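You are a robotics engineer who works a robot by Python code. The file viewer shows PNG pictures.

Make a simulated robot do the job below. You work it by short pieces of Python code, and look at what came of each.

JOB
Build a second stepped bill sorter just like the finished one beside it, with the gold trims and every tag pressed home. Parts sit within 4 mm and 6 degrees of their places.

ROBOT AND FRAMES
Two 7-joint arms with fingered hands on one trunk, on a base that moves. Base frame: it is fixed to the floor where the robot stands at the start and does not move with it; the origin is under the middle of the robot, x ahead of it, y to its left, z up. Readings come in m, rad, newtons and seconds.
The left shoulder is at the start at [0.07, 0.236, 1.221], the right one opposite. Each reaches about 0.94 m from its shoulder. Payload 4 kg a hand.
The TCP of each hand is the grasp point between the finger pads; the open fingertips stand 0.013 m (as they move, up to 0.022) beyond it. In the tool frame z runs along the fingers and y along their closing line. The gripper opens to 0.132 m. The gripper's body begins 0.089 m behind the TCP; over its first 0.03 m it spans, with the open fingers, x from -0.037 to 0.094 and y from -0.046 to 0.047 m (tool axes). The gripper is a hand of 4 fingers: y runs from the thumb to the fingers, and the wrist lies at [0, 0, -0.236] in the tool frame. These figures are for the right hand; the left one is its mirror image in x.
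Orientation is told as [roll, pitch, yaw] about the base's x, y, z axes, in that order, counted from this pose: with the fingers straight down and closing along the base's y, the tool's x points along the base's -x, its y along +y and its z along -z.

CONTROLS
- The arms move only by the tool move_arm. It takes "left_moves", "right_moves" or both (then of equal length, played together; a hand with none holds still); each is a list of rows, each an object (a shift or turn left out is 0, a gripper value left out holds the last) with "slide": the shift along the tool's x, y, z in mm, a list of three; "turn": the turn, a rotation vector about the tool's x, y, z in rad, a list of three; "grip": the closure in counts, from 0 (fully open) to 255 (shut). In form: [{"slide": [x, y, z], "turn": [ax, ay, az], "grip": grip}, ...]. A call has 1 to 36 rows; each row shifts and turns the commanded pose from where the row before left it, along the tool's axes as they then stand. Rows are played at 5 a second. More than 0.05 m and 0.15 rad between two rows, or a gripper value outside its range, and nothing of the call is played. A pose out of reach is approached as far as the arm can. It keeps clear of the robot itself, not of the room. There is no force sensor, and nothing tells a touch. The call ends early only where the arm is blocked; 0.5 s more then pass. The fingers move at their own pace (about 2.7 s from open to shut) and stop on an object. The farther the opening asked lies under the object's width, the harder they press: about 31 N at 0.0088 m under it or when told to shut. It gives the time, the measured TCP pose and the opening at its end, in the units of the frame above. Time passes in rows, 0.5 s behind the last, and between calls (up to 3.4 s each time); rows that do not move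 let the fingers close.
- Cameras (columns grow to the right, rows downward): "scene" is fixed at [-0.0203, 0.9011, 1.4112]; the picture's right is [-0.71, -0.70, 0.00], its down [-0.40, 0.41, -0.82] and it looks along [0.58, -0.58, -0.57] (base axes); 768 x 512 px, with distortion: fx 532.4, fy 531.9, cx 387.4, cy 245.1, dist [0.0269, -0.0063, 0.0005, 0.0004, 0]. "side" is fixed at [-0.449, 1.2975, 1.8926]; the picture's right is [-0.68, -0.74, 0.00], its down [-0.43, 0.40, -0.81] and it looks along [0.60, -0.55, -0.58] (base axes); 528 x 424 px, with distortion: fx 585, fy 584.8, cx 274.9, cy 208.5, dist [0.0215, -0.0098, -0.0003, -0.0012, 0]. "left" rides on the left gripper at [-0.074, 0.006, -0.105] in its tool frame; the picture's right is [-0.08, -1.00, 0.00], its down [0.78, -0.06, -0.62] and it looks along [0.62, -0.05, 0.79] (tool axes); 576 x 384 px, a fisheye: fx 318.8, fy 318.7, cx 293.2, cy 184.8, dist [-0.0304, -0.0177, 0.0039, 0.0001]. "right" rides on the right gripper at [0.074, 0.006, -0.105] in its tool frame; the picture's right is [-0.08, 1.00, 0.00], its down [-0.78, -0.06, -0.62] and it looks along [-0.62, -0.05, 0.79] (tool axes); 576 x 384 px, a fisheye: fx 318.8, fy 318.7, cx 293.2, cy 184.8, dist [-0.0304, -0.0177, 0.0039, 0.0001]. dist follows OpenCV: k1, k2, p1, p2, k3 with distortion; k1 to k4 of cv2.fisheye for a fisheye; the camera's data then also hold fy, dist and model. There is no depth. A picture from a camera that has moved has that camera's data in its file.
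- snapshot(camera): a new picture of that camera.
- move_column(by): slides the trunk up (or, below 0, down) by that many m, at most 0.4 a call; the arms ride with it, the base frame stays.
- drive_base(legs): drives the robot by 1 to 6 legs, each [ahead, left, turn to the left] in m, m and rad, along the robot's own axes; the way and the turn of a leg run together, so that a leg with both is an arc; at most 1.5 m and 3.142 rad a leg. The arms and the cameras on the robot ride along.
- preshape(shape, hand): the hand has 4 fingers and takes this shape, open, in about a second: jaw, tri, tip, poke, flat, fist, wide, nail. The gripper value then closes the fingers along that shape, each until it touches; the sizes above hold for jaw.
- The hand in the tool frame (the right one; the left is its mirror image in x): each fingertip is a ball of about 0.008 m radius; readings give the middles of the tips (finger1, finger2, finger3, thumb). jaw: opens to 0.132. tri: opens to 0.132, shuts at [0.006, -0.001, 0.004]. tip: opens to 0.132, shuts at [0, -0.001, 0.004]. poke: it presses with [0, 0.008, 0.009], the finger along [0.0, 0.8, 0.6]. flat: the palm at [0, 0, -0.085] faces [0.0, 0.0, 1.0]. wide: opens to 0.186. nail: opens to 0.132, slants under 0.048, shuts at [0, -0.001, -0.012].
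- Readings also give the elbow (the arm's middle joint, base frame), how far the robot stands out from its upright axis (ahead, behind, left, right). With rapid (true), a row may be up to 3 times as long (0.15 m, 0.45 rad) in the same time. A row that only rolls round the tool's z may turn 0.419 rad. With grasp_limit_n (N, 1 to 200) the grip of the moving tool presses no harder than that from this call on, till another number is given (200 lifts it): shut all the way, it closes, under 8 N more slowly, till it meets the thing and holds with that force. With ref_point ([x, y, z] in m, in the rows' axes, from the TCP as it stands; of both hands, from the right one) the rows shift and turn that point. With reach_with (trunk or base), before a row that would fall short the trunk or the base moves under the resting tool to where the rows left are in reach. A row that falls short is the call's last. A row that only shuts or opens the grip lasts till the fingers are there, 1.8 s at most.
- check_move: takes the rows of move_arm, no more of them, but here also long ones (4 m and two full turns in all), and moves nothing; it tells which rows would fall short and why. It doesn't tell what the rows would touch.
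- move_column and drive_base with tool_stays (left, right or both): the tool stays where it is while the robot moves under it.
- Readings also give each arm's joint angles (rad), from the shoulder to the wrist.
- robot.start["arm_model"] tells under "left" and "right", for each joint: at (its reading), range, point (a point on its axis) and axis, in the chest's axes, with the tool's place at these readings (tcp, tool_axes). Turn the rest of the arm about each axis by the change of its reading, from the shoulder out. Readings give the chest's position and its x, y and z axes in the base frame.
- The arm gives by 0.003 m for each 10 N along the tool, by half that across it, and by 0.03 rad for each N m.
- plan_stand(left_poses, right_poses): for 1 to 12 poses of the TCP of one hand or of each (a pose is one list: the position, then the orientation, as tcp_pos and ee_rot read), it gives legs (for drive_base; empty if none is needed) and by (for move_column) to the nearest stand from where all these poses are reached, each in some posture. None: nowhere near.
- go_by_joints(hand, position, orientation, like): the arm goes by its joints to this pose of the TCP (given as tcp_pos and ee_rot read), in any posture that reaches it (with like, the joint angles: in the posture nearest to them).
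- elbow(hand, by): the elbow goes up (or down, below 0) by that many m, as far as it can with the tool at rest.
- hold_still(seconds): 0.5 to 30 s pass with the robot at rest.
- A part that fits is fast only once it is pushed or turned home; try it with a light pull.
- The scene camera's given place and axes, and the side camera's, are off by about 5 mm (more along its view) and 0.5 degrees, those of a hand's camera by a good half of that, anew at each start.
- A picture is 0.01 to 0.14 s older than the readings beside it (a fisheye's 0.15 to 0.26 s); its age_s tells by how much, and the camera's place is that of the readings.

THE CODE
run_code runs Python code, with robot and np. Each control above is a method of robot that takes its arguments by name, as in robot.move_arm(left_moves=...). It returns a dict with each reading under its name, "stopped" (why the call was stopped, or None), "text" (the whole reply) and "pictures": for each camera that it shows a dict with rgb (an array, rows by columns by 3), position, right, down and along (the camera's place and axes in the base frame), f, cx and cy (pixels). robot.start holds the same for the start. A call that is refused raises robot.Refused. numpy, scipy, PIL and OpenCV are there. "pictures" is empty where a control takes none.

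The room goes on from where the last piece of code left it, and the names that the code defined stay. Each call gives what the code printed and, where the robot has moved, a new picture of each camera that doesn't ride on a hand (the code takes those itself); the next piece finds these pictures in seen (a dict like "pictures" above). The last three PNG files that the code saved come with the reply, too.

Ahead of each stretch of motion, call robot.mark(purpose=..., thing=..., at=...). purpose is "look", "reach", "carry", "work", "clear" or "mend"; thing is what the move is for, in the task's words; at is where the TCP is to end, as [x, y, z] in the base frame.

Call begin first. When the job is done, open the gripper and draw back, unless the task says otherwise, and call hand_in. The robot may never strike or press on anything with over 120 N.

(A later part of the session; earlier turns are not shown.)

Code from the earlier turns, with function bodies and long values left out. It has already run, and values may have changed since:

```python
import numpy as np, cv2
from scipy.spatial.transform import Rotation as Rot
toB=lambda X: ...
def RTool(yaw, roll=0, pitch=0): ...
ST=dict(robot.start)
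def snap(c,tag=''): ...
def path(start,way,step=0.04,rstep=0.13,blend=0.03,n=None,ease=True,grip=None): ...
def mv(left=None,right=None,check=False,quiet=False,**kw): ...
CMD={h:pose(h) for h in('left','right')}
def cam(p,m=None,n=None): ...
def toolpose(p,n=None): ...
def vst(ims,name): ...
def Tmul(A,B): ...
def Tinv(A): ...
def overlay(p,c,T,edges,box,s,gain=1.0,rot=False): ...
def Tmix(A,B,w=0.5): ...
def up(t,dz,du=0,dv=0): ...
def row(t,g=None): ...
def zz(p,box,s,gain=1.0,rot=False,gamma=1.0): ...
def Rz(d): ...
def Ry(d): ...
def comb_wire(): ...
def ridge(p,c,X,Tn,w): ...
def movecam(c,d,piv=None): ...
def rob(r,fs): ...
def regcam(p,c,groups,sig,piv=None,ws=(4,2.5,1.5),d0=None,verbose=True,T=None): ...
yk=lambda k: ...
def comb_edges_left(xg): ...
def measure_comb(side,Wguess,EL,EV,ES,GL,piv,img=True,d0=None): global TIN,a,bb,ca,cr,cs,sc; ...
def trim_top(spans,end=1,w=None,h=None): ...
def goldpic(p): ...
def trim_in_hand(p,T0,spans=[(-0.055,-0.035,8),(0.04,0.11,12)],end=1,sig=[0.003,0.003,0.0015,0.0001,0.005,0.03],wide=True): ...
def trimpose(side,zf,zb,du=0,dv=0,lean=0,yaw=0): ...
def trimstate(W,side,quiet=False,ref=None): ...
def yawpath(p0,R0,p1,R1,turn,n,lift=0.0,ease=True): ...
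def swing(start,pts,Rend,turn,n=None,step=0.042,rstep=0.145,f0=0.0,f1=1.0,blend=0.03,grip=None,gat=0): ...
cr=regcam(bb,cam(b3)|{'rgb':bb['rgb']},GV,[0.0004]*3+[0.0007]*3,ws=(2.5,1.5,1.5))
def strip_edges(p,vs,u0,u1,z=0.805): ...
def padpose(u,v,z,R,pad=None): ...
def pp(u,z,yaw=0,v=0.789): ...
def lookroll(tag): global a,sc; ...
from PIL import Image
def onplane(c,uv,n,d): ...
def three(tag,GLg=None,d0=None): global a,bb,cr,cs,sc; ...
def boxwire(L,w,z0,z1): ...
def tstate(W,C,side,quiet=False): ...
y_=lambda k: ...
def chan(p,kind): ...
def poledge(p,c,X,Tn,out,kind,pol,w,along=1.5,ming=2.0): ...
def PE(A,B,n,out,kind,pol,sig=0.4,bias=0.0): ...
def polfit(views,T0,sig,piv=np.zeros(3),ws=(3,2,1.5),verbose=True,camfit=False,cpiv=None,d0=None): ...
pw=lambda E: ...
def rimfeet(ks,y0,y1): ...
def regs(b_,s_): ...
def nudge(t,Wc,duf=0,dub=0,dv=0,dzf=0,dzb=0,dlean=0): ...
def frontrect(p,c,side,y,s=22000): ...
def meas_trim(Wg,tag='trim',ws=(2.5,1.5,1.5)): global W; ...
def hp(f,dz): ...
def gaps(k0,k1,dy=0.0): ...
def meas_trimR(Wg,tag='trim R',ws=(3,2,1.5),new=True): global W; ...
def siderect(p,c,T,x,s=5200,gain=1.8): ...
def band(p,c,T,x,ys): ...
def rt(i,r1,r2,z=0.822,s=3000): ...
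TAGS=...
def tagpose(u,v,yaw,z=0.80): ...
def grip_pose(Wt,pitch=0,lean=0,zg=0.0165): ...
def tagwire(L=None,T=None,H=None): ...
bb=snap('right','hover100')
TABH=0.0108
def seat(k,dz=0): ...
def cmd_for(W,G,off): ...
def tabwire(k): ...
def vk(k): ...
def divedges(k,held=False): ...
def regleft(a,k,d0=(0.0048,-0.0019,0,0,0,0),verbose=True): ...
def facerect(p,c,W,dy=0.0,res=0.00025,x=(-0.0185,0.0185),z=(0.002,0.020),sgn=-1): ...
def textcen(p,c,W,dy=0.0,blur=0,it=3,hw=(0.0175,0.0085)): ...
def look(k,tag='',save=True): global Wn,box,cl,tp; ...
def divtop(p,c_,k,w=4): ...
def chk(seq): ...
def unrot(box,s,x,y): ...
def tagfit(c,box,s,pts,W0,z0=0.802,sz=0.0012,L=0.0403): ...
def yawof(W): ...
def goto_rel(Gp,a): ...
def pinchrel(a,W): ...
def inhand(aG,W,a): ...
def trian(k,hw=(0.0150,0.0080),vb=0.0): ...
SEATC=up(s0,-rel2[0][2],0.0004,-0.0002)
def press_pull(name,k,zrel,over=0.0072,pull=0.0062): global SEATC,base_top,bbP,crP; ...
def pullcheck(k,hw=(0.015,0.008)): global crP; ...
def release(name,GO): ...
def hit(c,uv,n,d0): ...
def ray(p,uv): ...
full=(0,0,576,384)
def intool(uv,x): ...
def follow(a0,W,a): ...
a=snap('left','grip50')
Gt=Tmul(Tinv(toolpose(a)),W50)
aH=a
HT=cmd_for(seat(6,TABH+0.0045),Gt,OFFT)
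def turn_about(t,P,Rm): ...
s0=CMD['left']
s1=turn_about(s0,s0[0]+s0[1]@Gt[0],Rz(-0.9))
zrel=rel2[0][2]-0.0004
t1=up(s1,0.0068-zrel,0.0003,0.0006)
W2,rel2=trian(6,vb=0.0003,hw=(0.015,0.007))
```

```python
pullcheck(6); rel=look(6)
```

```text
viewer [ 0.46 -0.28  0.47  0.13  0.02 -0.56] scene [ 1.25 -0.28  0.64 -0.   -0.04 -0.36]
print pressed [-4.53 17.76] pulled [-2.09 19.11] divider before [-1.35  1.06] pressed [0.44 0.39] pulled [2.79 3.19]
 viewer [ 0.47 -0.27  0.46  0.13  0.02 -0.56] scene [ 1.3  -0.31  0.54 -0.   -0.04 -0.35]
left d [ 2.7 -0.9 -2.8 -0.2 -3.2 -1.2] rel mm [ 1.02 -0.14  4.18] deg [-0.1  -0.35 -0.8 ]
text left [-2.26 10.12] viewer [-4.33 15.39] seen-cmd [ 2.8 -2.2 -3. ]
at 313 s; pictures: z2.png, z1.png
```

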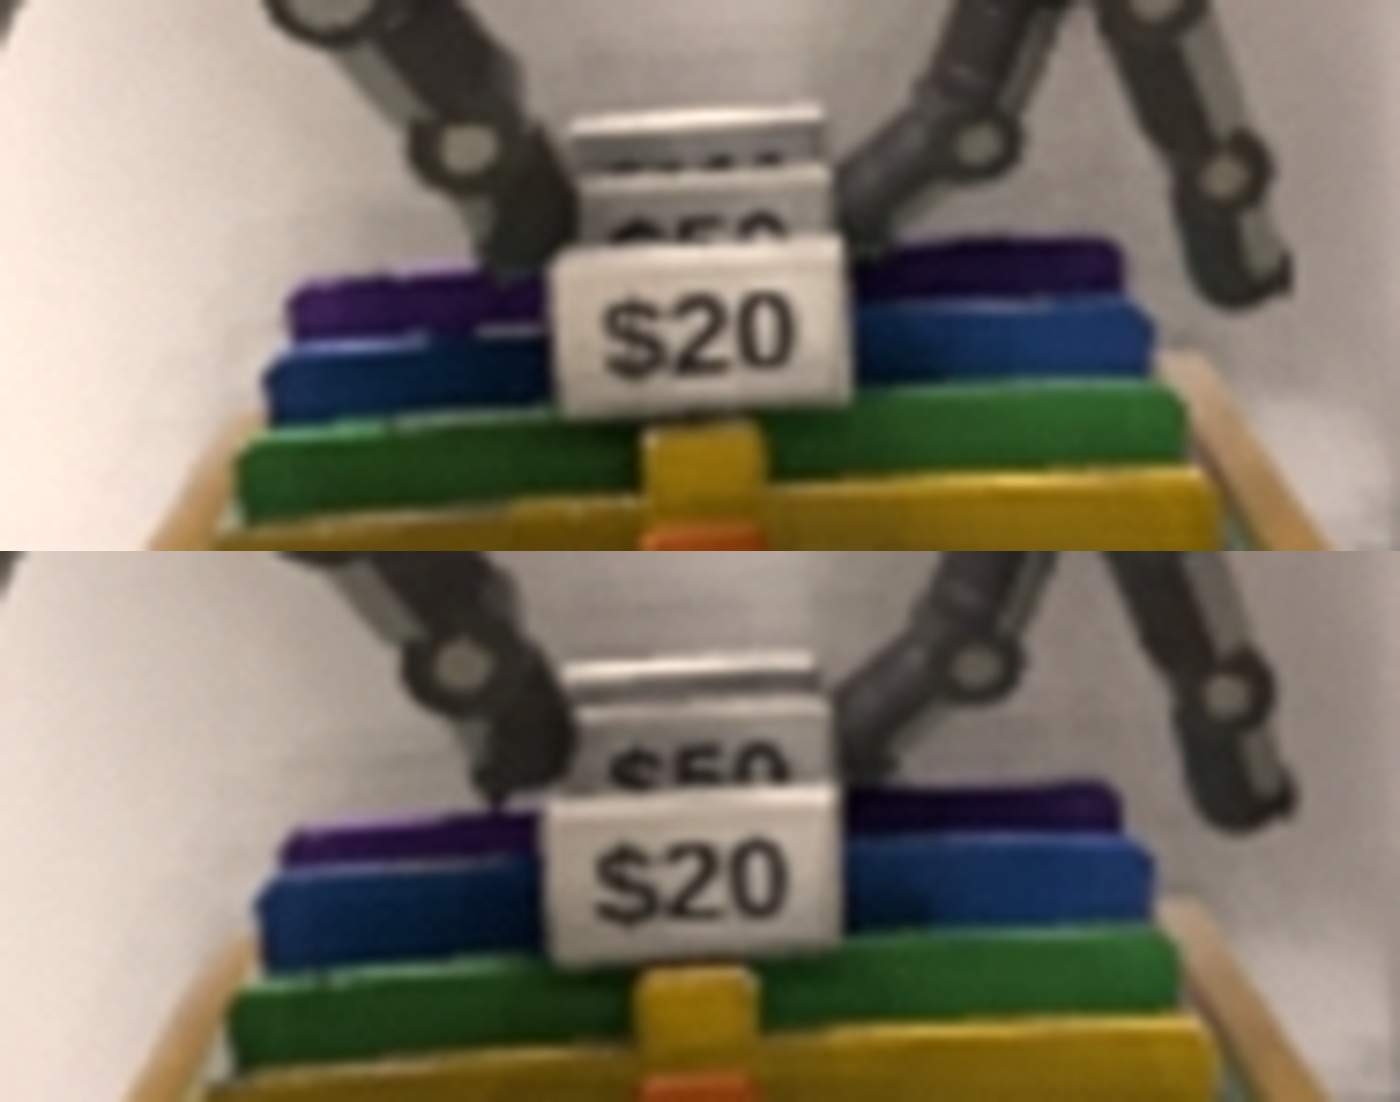

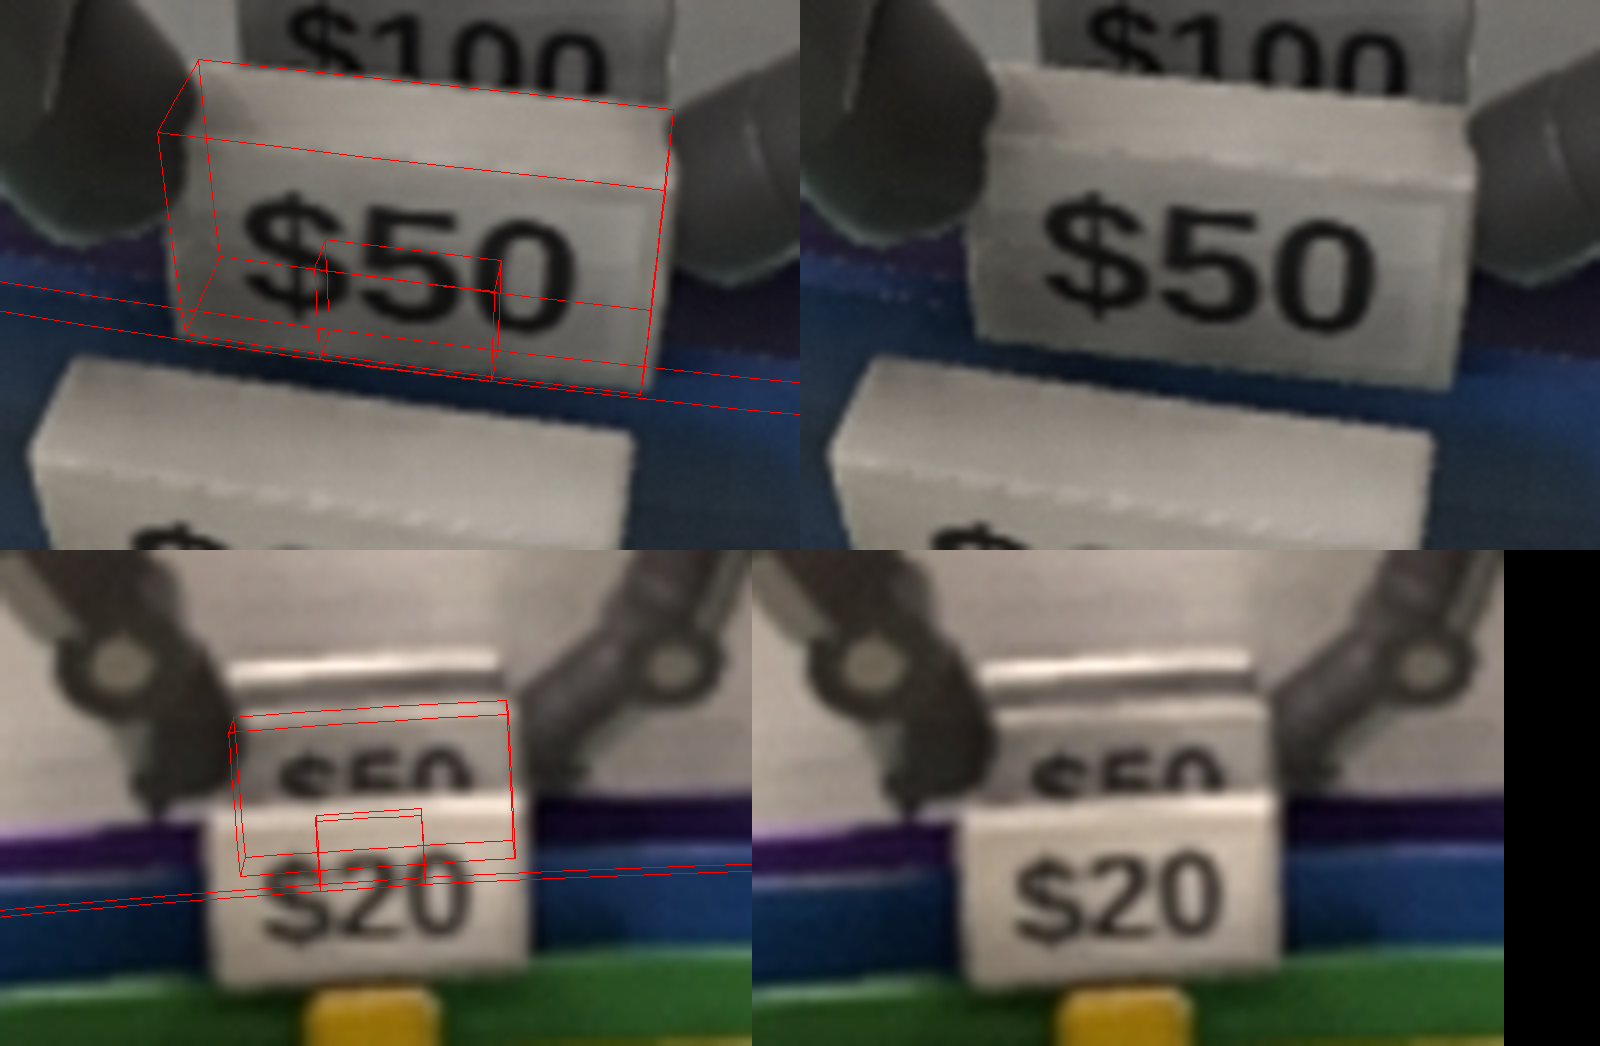

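```python
GO=158
SEATC=up(SEATC,0.001)
Wt=tagpose(*TAGS['$10'],z=0.802); Gp=grip_pose(Wt,3,4.5); HV=up(Gp,0.028,0.0,0.0025)
def back_path(s0,HV,mid):
    s1=up(s0,0.014)
    return [row(s1)]+path(s1,[up(s0,0.044),(np.array([0.43,s0[0][1]+0.25*(HV[0][1]-s0[0][1]),s0[0][2]+0.04]),Tmix(s0,HV,0.2)[1])]+mid+[up(HV,0.02,0.03),up(HV,0.002)],step=0.046,blend=0.04)+[row(HV)]
s0=release('$50',GO)
seq=back_path(s0,HV,[])
t=chk(seq); print(t,len(seq)); print(np.round([r[0] for r in seq],3))
if ST['left_finger_gap']>0.044 and t.startswith('every'):
    robot.mark(purpose='reach',thing='$10 tag',at=list(toB(Gp[0])))
    mv(left=seq)
```

```text
left T [0.533  0.856  0.9002] rpyT [ -1.89  17.65 -85.15] gap 0.051 q [1.717, 0.305, -2.056, 1.396, -1.208, -0.096, 1.632] elb [0.29 0.7  1.31]
   err mm [-0.1 -0.5 -0.7] deg [-0.11 -0.13  0.1 ] rows 2 t 315.1
every row is in reach 13
[[0.533 0.857 0.915]
 [0.532 0.856 0.935]
 [0.501 0.85  0.944]
 [0.459 0.843 0.942]
 [0.419 0.834 0.936]
 [0.379 0.825 0.926]
 [0.34  0.815 0.914]
 [0.301 0.805 0.903]
 [0.262 0.795 0.891]
 [0.222 0.786 0.879]
 [0.184 0.779 0.864]
 [0.166 0.779 0.854]
 [0.166 0.779 0.852]]
left T [0.1669 0.7758 0.8493] rpyT [  4.58   2.92 -96.89] gap 0.0507 q [1.787, 1.419, -2.169, 1.892, -1.098, -0.068, 0.761] elb [-0.05  0.58  1.27]
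   err mm [ 0.8 -3.4 -2.2] deg [-0.09 -0.07  0.1 ] rows 13 t 318.2
at 318 s; pictures: scene, side
```

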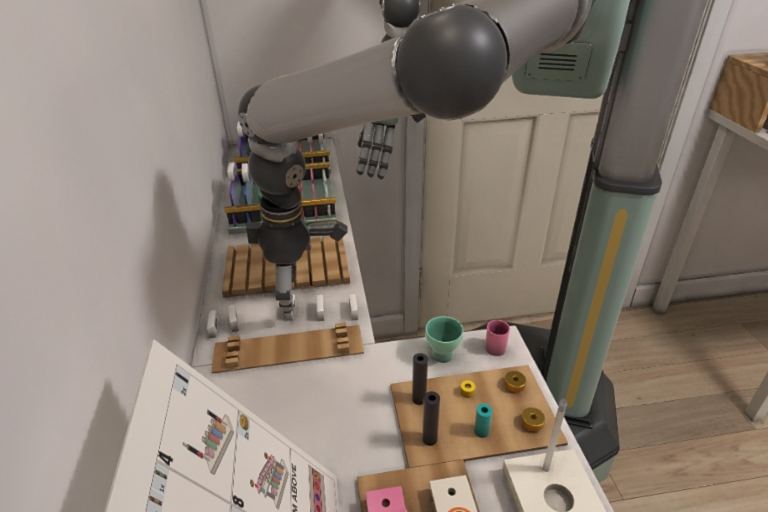

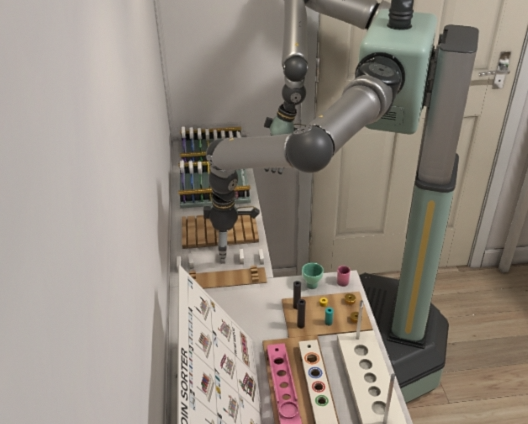

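```python
three('hover10'); c=cam(a); print(toolpose(a)[0],ST['left_fingertips'])
bx1=(190,70,430,230)
vst([overlay(a,c,[Wt],[tagwire()],bx1,5,rot=True),zz(a,bx1,5,rot=True)],'z1.png')
Image.fromarray(a['rgb']).rotate(180).resize((1152,768),Image.LANCZOS).save('z2.png')
zz(bb,(180,150,460,330),5,1.2,True).save('z3.png'); print([divtop(bb,cr,k,2) for k in (4,5,6,7)])
```

```text
viewer [-0.05 -0.32  0.41  0.07  0.28 -0.17] scene [-1.55 -0.86  2.04 -0.04 -0.02 -0.01]
[0.1654 0.7763 0.8506] [[-0.0231, 0.1009, -0.0111], [-0.0002, 0.0331, 0.0053], [0.0238, 0.1009, -0.0097], [-0.0002, -0.0345, 0.004]]
[array([0.91, 1.04]), array([-0.19,  0.79]), array([-1.55, -1.32]), array([-0.99, -0.79])]
at 318 s; pictures: z1.png, z2.png, z3.png
```

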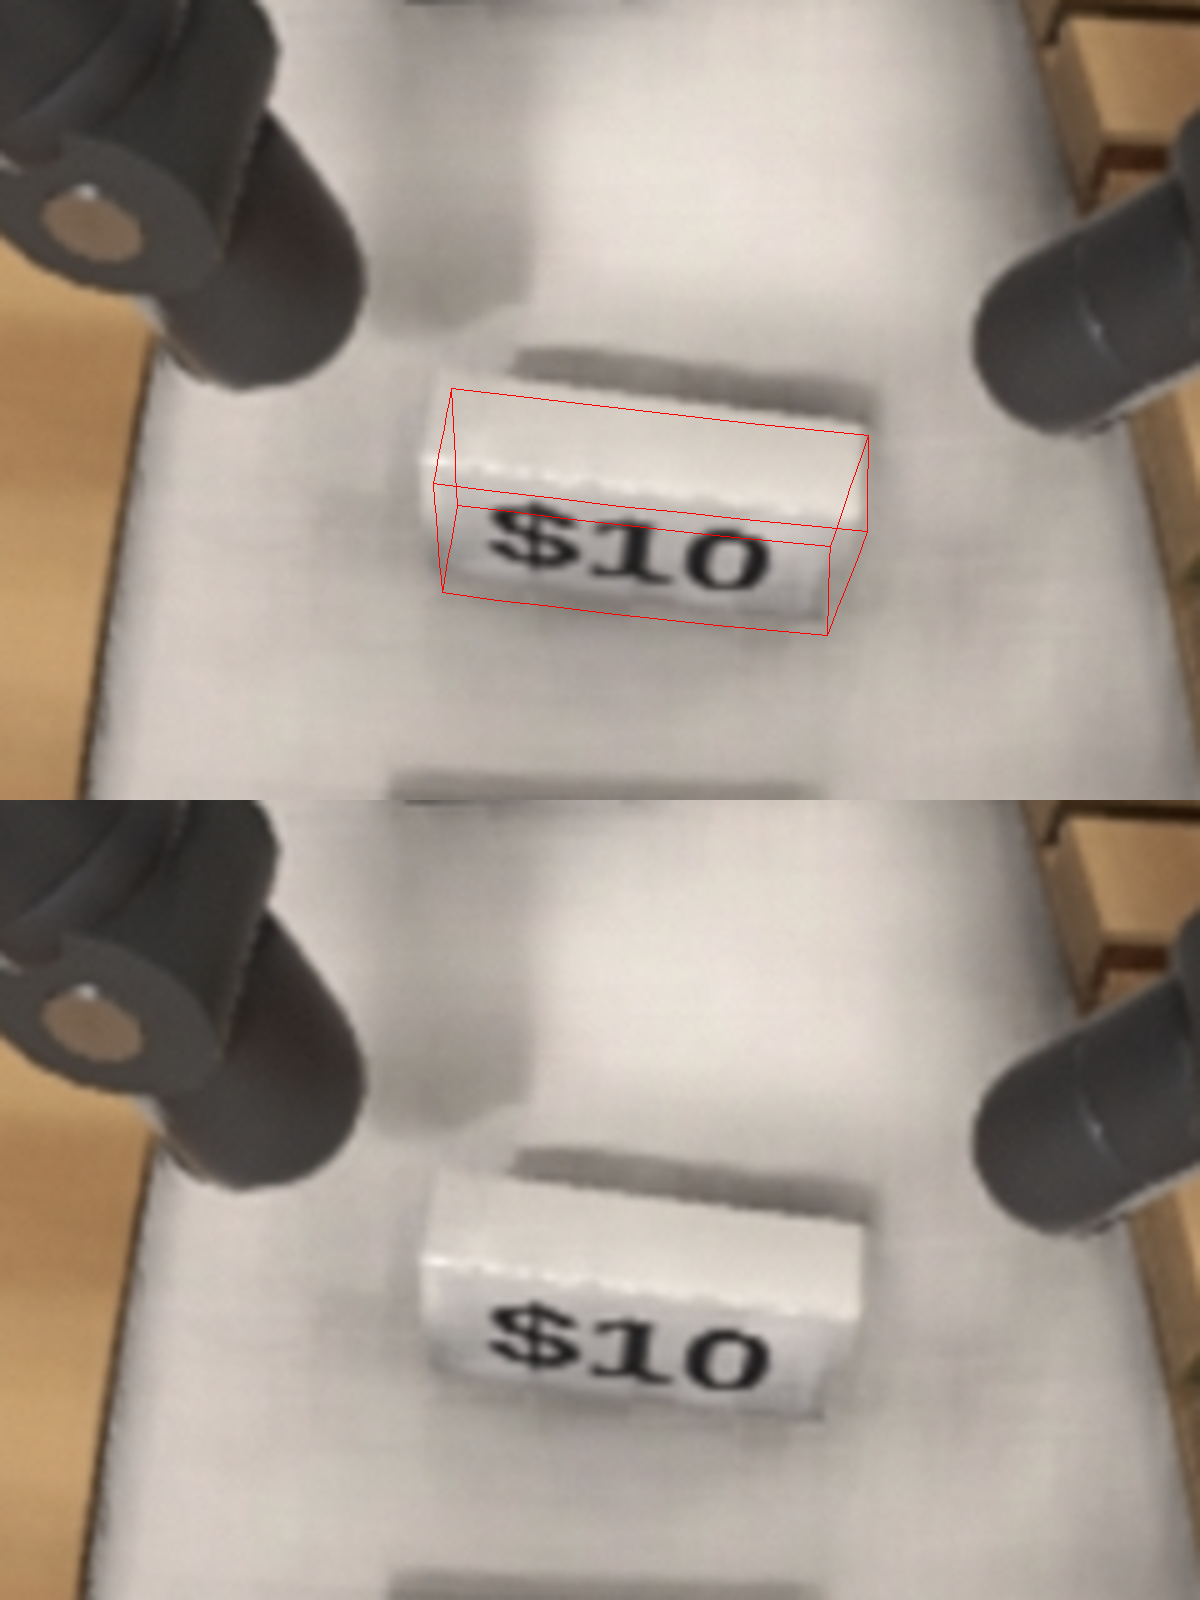

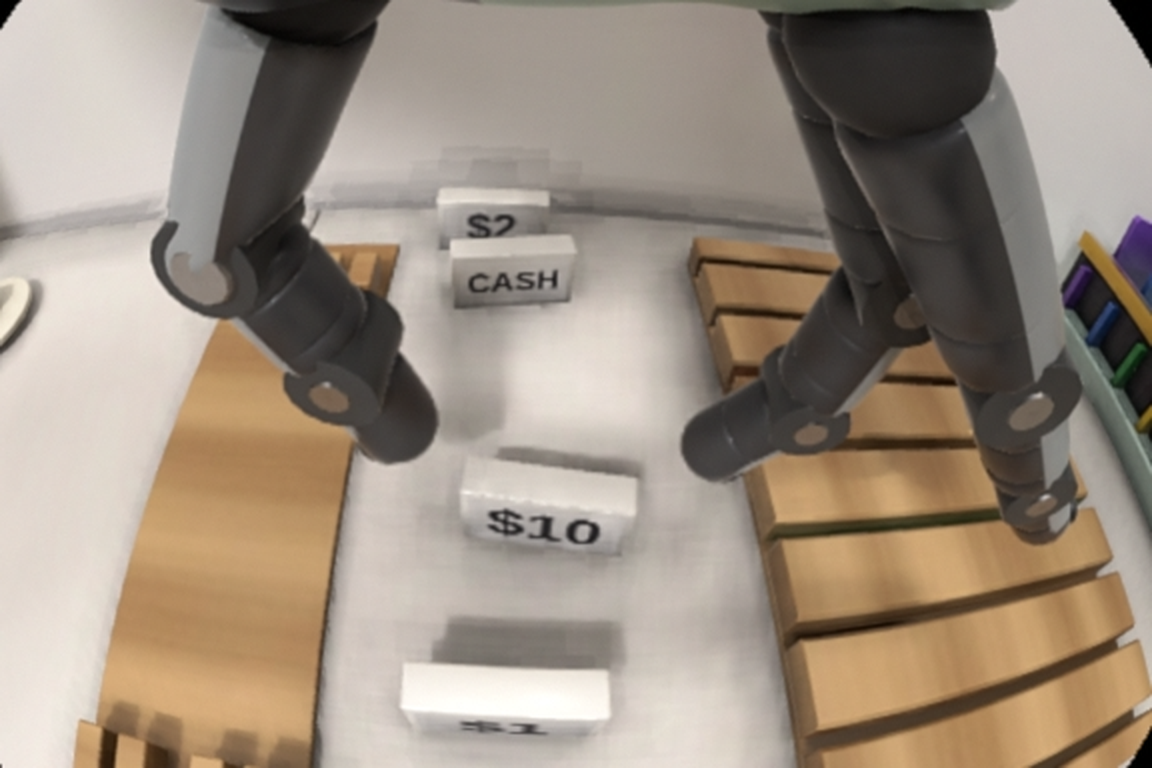

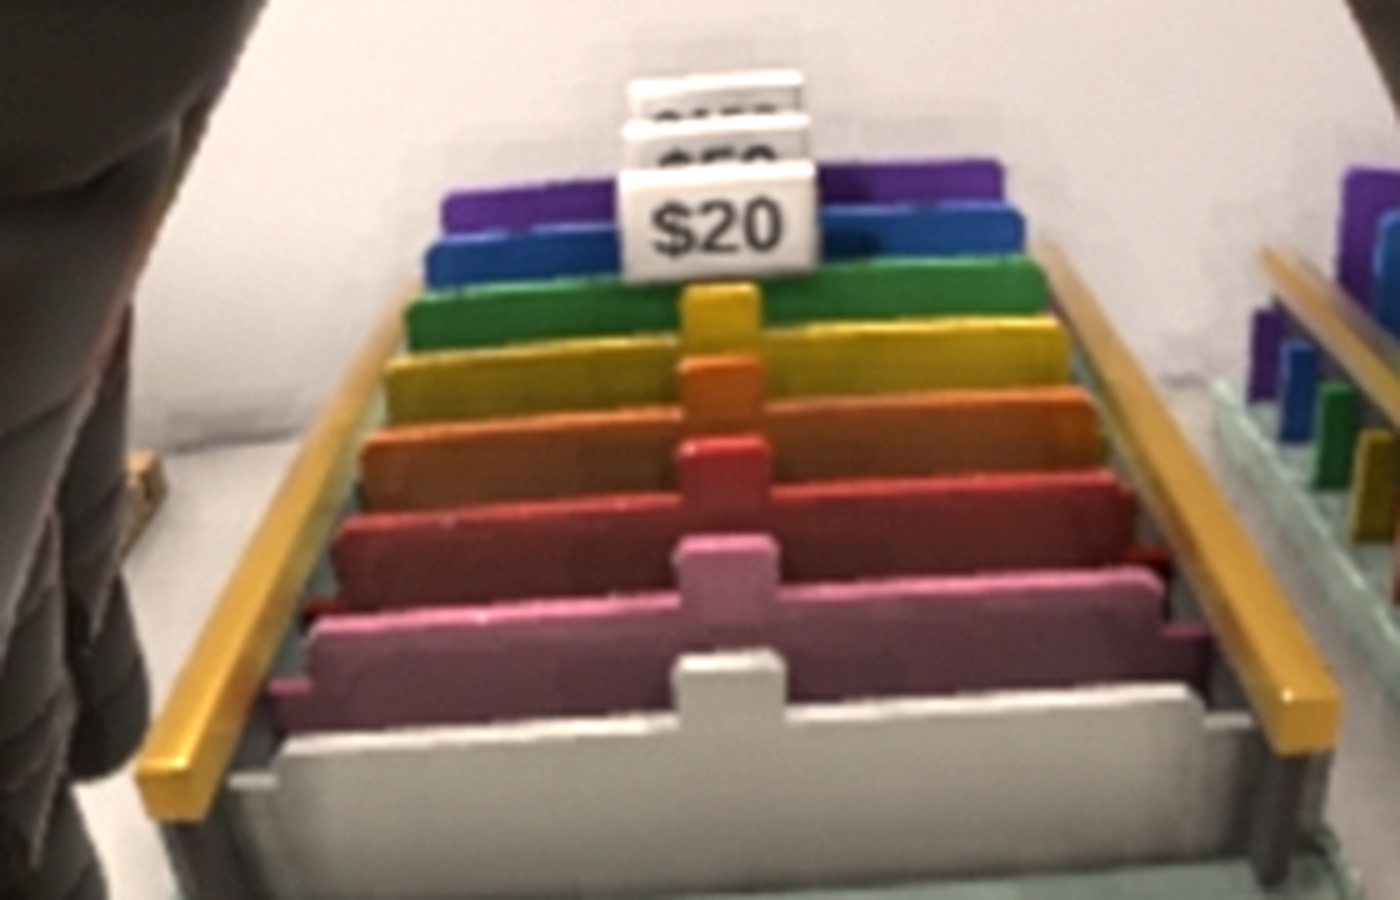

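```python
W10=tagfit(c,bx1,5,dict(tbl=(437,370),tbr=(863,427),tfr=(858,517),tfl=(422,458),bfr=(822,618),bfl=(438,567)),Wt,L=0.041)
zt=W10[0][2]
W1_=tagfit(c,full,2,dict(tbl=(404,662),tbr=(608,671),tfr=(610,718),tfl=(401,708)),tagpose(*TAGS['$1']),z0=zt,sz=0.0003,L=0.041)
WC_=tagfit(c,full,2,dict(tbl=(450,238),tbr=(572,235),tfr=(577,252),tfl=(452,256),bfl=(455,307),bfr=(570,301)),tagpose(*TAGS['CASH']),z0=zt,sz=0.0003,L=0.041)
W2_=tagfit(c,full,2,dict(tbl=(441,188),tbr=(548,191),tfr=(550,204),tfl=(438,201)),tagpose(*TAGS['$2']),z0=zt,sz=0.0003,L=0.041)
a0=a; Gp=grip_pose(W10,3,4.5,zg=0.0168); GC=goto_rel(Gp,a); print(Gp[0],GC[0])
mv(left=[row(up(GC,0.019)),row(up(GC,0.007)),row(up(GC,0.001)),row(GC)])
```

```text
[ 0.1653  0.7797 -8.2653  0.8009] rms px 0.64
[ 0.1544  0.7296 -2.3802  0.8011] rms px 0.59
[0.1559 0.8742 6.2578 0.8011] rms px 0.48
[0.1481 0.9064 0.1437 0.801 ] rms px 0.36
[0.1654 0.7794 0.8228] [0.1661 0.7824 0.8236]
left T [0.1667 0.7792 0.8217] rpyT [  4.64   2.81 -97.98] gap 0.0507 q [1.716, 1.379, -2.189, 1.838, -1.009, -0.07, 0.723] elb [-0.04  0.59  1.26]
   err mm [ 0.6 -3.1 -1.9] deg [-0.21 -0.11  0.27] rows 4 t 319.5
at 319 s; pictures: scene, side
```

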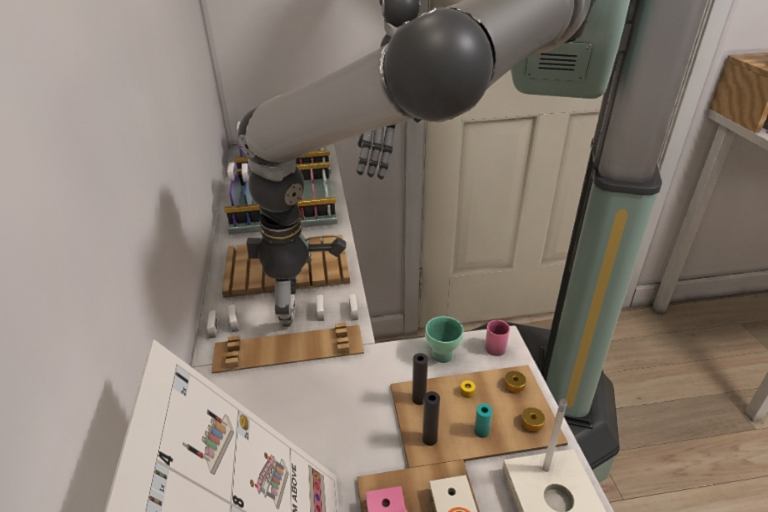

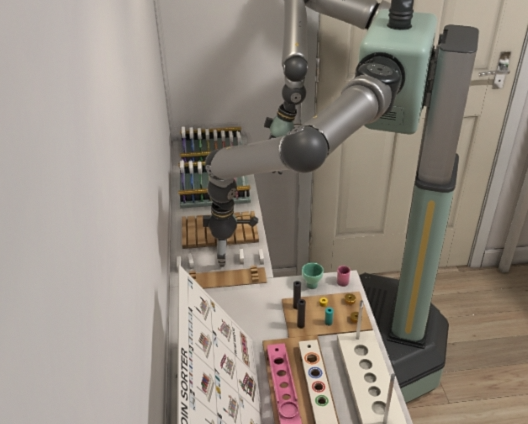

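```python
a=snap('left','at10'); c=cam(a); print(toolpose(a)[0]); aG=a
W,TXT=follow(a0,W10,a); r=pinchrel(a,W); bx1=(190,100,430,240)
I1=overlay(a,c,[W],[tagwire(0.041)],bx1,5,rot=True)
if abs(r[1])<2.0 and abs(r[0])<3.5:
    mv(left=[row(CMD['left'],255)],grasp_limit_n=26); print(ST['left_fingertips'])
    a=snap('left','grip10'); c=cam(a); W,TXT=follow(a0,W10,a); r=pinchrel(a,W)
vst([I1,overlay(a,c,[W],[tagwire(0.041)],bx1,5,rot=True)],'z1.png')
```

```text
[0.1659 0.78   0.8223]
shift [0.84 0.18] text [-0.39  9.79]
pinch centre in the tag frame [-0.4  0.5 16.3]
left T [0.1666 0.7793 0.8218] rpyT [  4.7    2.81 -97.98] gap 0.0371 q [1.716, 1.381, -2.189, 1.838, -1.009, -0.07, 0.723] elb [-0.04  0.59  1.26]
   err mm [ 0.6 -3.1 -1.8] deg [-0.22 -0.17  0.27] rows 1 t 320.6
[[-0.0233, 0.0967, -0.0067], [0.0005, 0.0254, 0.0048], [0.0228, 0.095, -0.0064], [0.0002, -0.0265, 0.0027]]
shift [0.36 0.06] text [-0.39  9.79]
pinch centre in the tag frame [ 0.   0.6 16.5]
at 321 s; pictures: scene, side, z1.png
```

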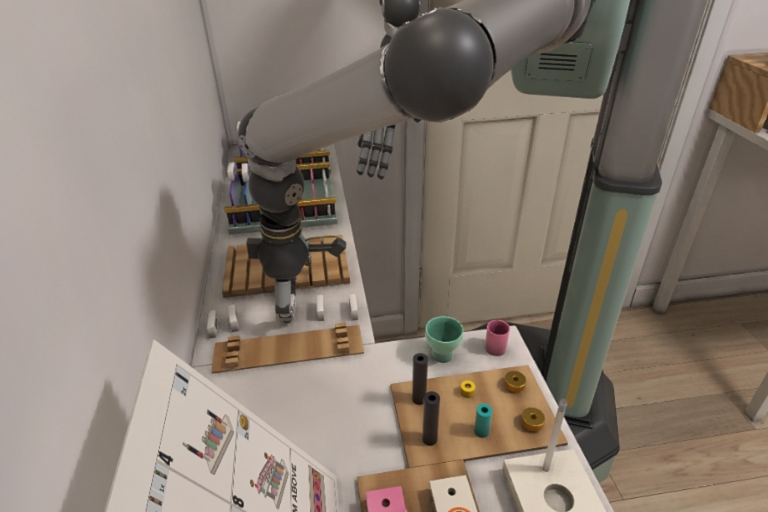

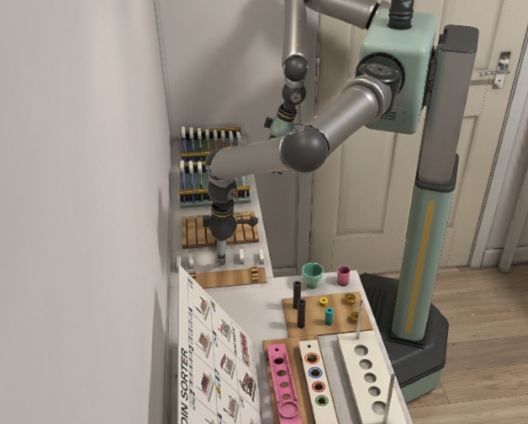

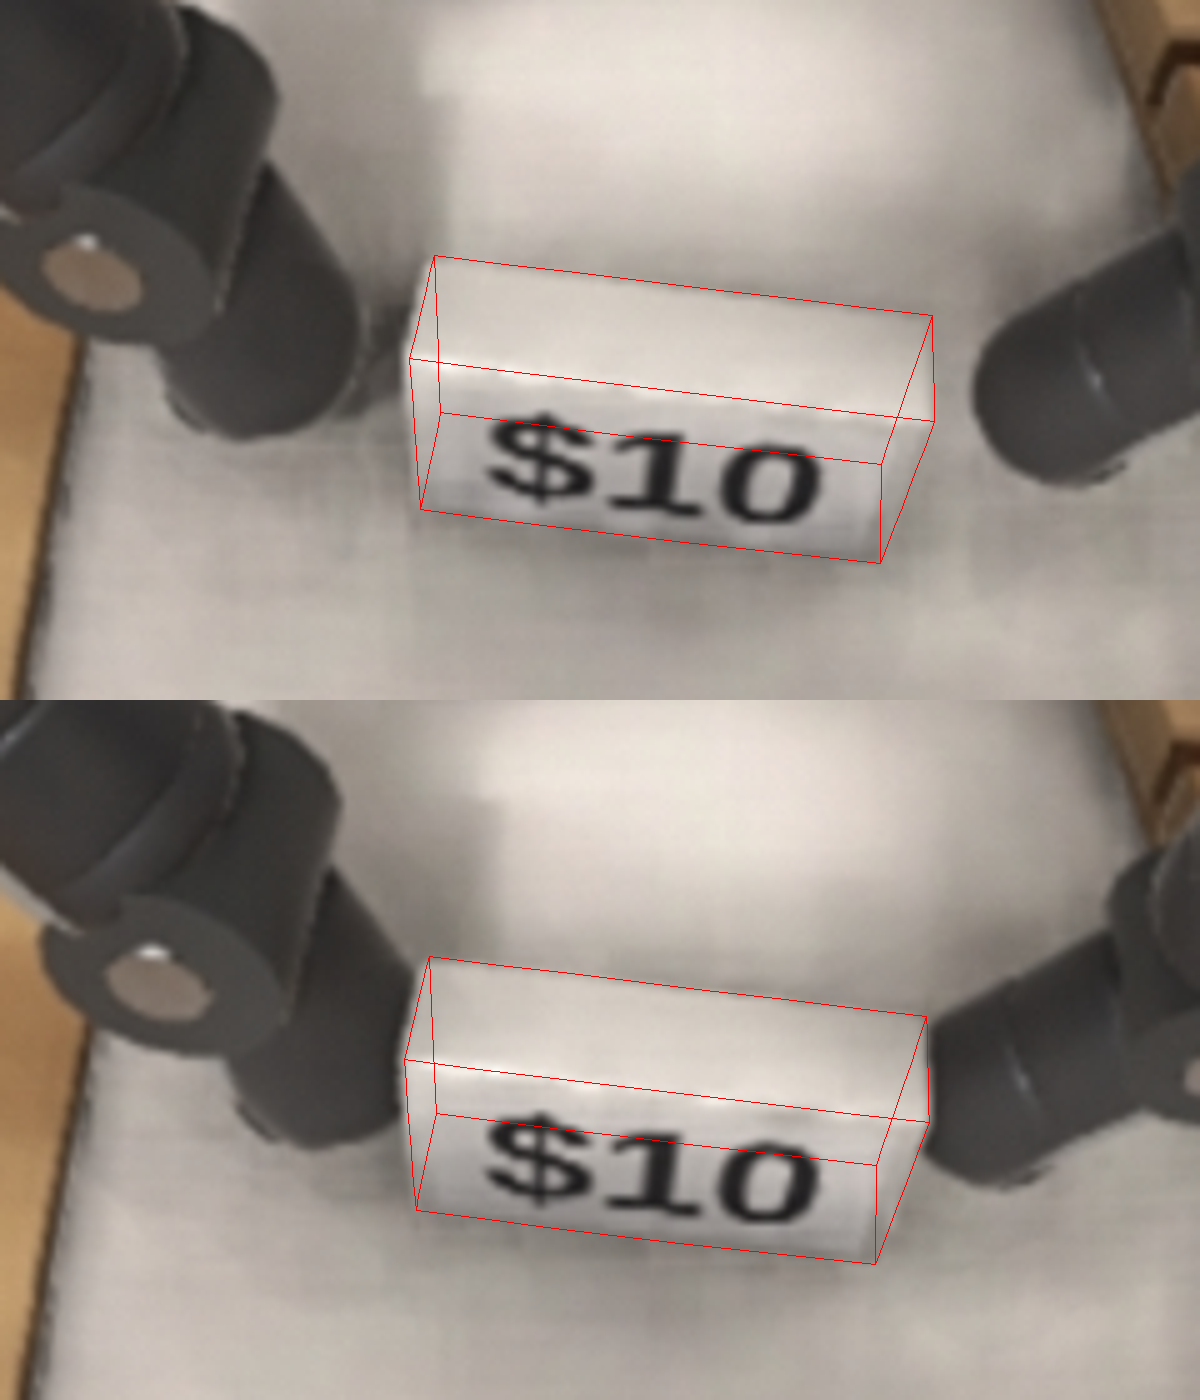

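```python
TL=0.0412
def carry(name,k,W,off,right=None,via=None):
    global Gt,aH,HT
    Gt=Tmul(Tinv(toolpose(a)),W); aH=a
    HT=cmd_for(seat(k,TABH+0.0045),Gt,np.array(off)); print(HT[0],np.round(Rot.from_matrix(HT[1]@RTool(270).T).as_rotvec(degrees=True),1))
    s0=CMD['left']; s1=up(s0,0.012)
    v39=s0[0][1]+0.8*(HT[0][1]-s0[0][1]) if via is None else via
    seq=[row(s1)]+path(s1,[up(s0,0.048,0.008),(np.array([0.39,v39,HT[0][2]+0.027]),HT[1]),up(HT,0.024,-0.014),up(HT,0.009)],step=0.045,blend=0.035)+[row(up(HT,0.0015)),row(HT)]
    t=chk(seq); print(len(seq),t); print(np.round([r[0] for r in seq],3))
    if t.startswith('every'):
        robot.mark(purpose='carry',thing=name+' tag',at=list(toB(HT[0])))
        mv(left=seq,right=right)
carry('$10',4,W,(0.0024,-0.0024,-0.0015))
```

```text
[0.5314 0.8019 0.905 ] [ 2.9 -4.8 -0.4]
14 every row is in reach
[[0.166 0.782 0.836]
 [0.171 0.782 0.856]
 [0.198 0.784 0.878]
 [0.237 0.787 0.889]
 [0.276 0.79  0.9  ]
 [0.316 0.793 0.911]
 [0.355 0.795 0.922]
 [0.395 0.798 0.93 ]
 [0.436 0.799 0.931]
 [0.477 0.801 0.93 ]
 [0.517 0.802 0.927]
 [0.531 0.802 0.914]
 [0.531 0.802 0.906]
 [0.531 0.802 0.905]]
left T [0.5305 0.8013 0.9044] rpyT [  5.1    2.75 -90.08] gap 0.0365 q [1.676, 0.476, -1.908, 1.508, -1.194, 0.066, 1.48] elb [0.24 0.71 1.29]
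   err mm [-0.9 -0.5 -0.6] deg [-0.13 -0.31  0.16] rows 14 t 323.7
at 324 s; pictures: scene, side
```

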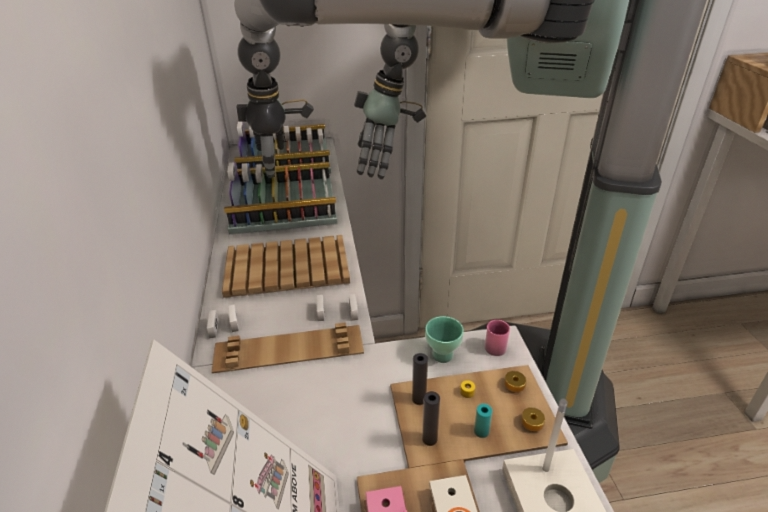

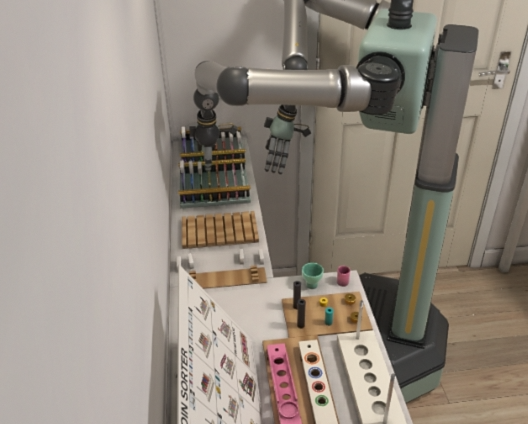

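```python
rel=look(4); W2,rel2=trian(4,vb=0.0003)
```

```text
viewer [-0.19 -0.24  0.44  0.13  0.33 -0.05] scene [ 0.55 -0.33 -0.15 -0.01 -0.01 -0.36]
left d [ 1.4 -2.7  1.1 -0.9  1.4 -2.5] rel mm [-0.99 -0.07 17.89] deg [-0.1  -0.25 -0.01]
text left [-0.39 11.75] viewer [-0.57 11.41] seen-cmd [ 1.3 -2.4  1.1]
triangulated rel [-0.97 -0.03 19.81] viewer x - left x -0.22 div top in viewer [0.89 0.93] in left [-0.11 -0.01]
at 324 s; pictures: z1.png
```

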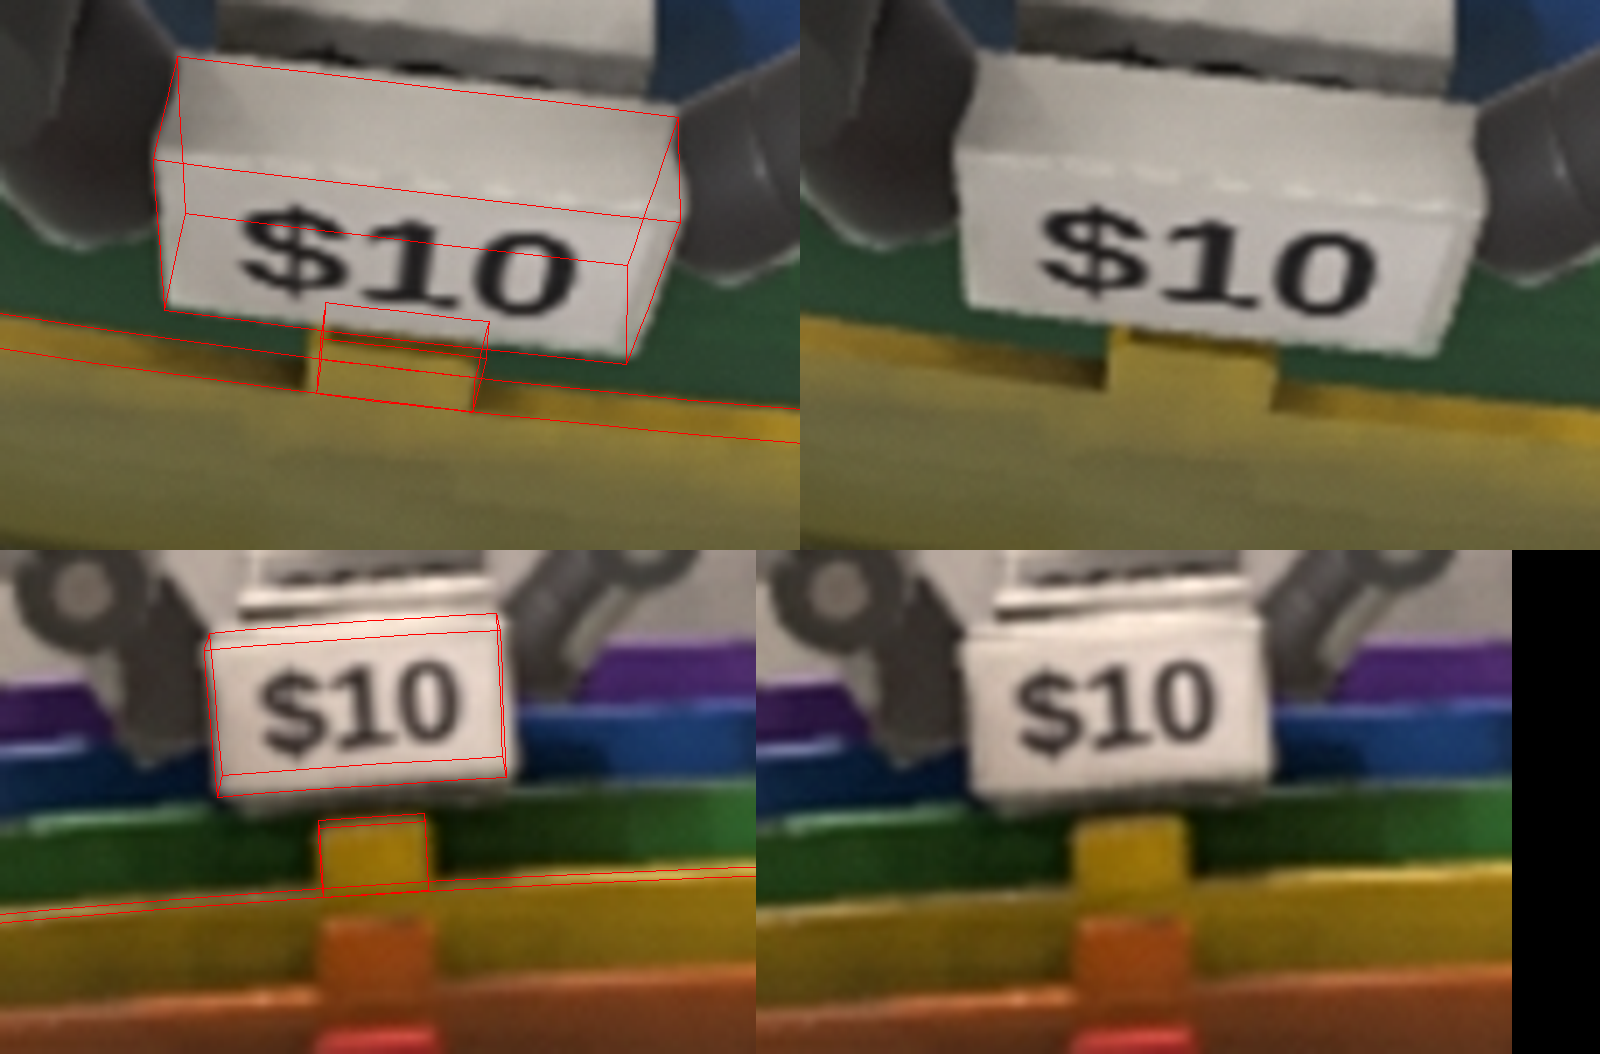

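```python
def lower(name,zrel,du,dv,yaw=0,to=0.0068):
    s0=CMD['left']; s1=turn_about(s0,s0[0]+s0[1]@Gt[0],Rz(yaw))
    t1=up(s1,to-zrel,du,dv); h=zrel-to
    robot.mark(purpose='work',thing=name+' tag',at=list(toB(t1[0])))
    mv(left=[row(up(t1,0.68*h)),row(up(t1,0.14*h)),row(t1)])
TXT=np.array([-0.0004,0.0112])
lower('$10',0.0177,0.0005,0.0)
```

```text
left T [0.5304 0.8018 0.8931] rpyT [  5.1    2.75 -90.08] gap 0.0365 q [1.655, 0.473, -1.913, 1.499, -1.178, 0.052, 1.473] elb [0.24 0.71 1.28]
   err mm [-1.5 -0.  -1. ] deg [-0.13 -0.31  0.16] rows 3 t 324.6
at 325 s; pictures: scene, side
```

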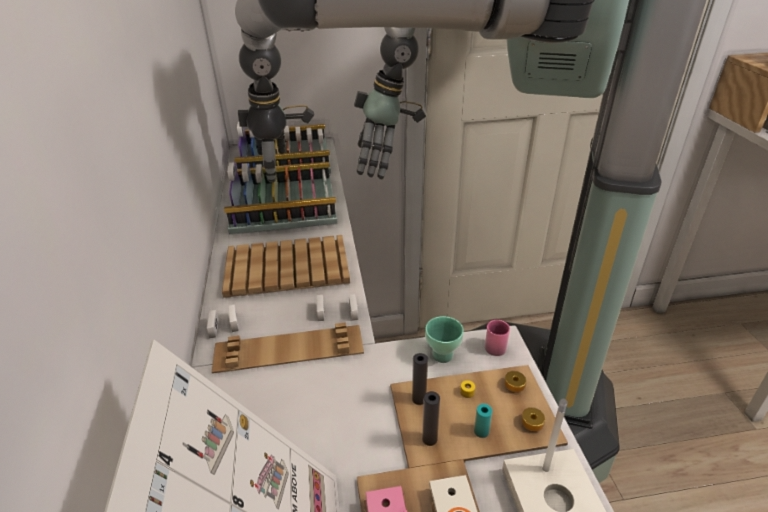

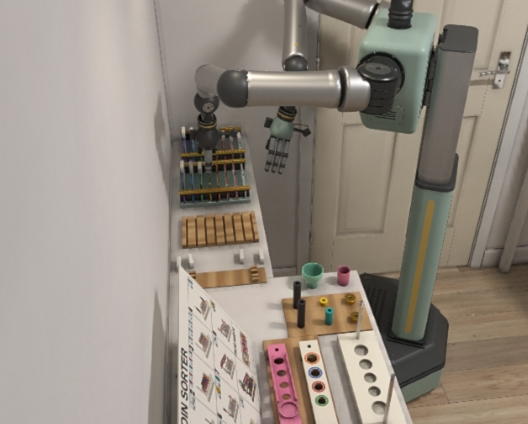

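```python
rel=look(4); W2,rel2=trian(4,vb=0.0003)
```

```text
viewer [ 0.01 -0.27  0.39  0.09  0.21 -0.19] scene [ 0.28 -0.21 -0.17  0.01 -0.01 -0.45]
left d [ 3.3 -2.3  1.5  1.2 -0.6 -3.1] rel mm [ 0.29 -0.7   6.81] deg [-0.07 -0.34 -0.04]
text left [-0.41 11.68] viewer [-1.22 10.34] seen-cmd [ 2.1 -3.1  0.9]
triangulated rel [0.35 0.17 5.99] viewer x - left x -0.89 div top in viewer [0.89 0.9 ] in left [-0.06 -0.06]
at 325 s; pictures: z1.png
```

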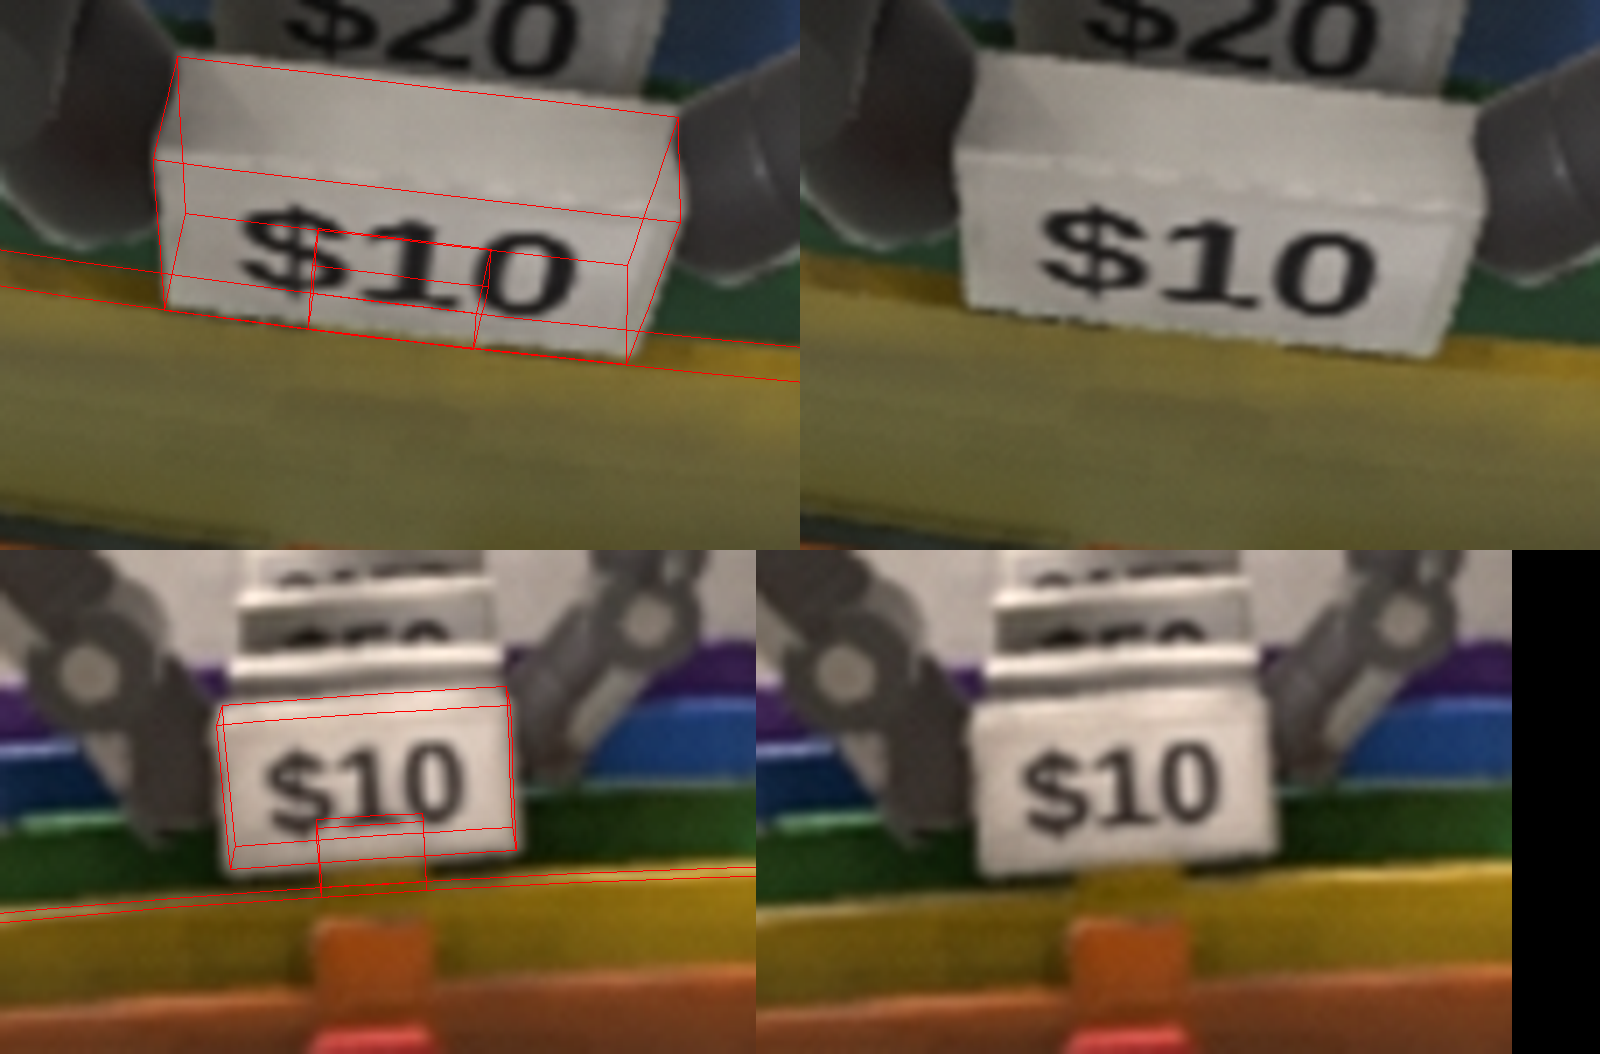

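```python
press_pull('$10',4,0.0057,over=0.007,pull=0.0052)
```

```text
left T [0.5314 0.8024 0.8867] rpyT [  4.98   3.09 -90.02] gap 0.0368 q [1.676, 0.461, -1.953, 1.497, -1.15, 0.07, 1.487] elb [0.24 0.71 1.29]
   err mm [-0.5  0.5  5.3] deg [ 0.21 -0.2   0.22] rows 4 t 325.9
press about 24 N
left T [0.531  0.8009 0.8904] rpyT [  4.98   2.69 -90.13] gap 0.0367 q [1.684, 0.466, -1.946, 1.508, -1.162, 0.077, 1.491] elb [0.24 0.71 1.29]
   err mm [-0.9 -1.  -3.2] deg [-0.19 -0.2   0.11] rows 3 t 326.7
at 327 s; pictures: scene, side
```

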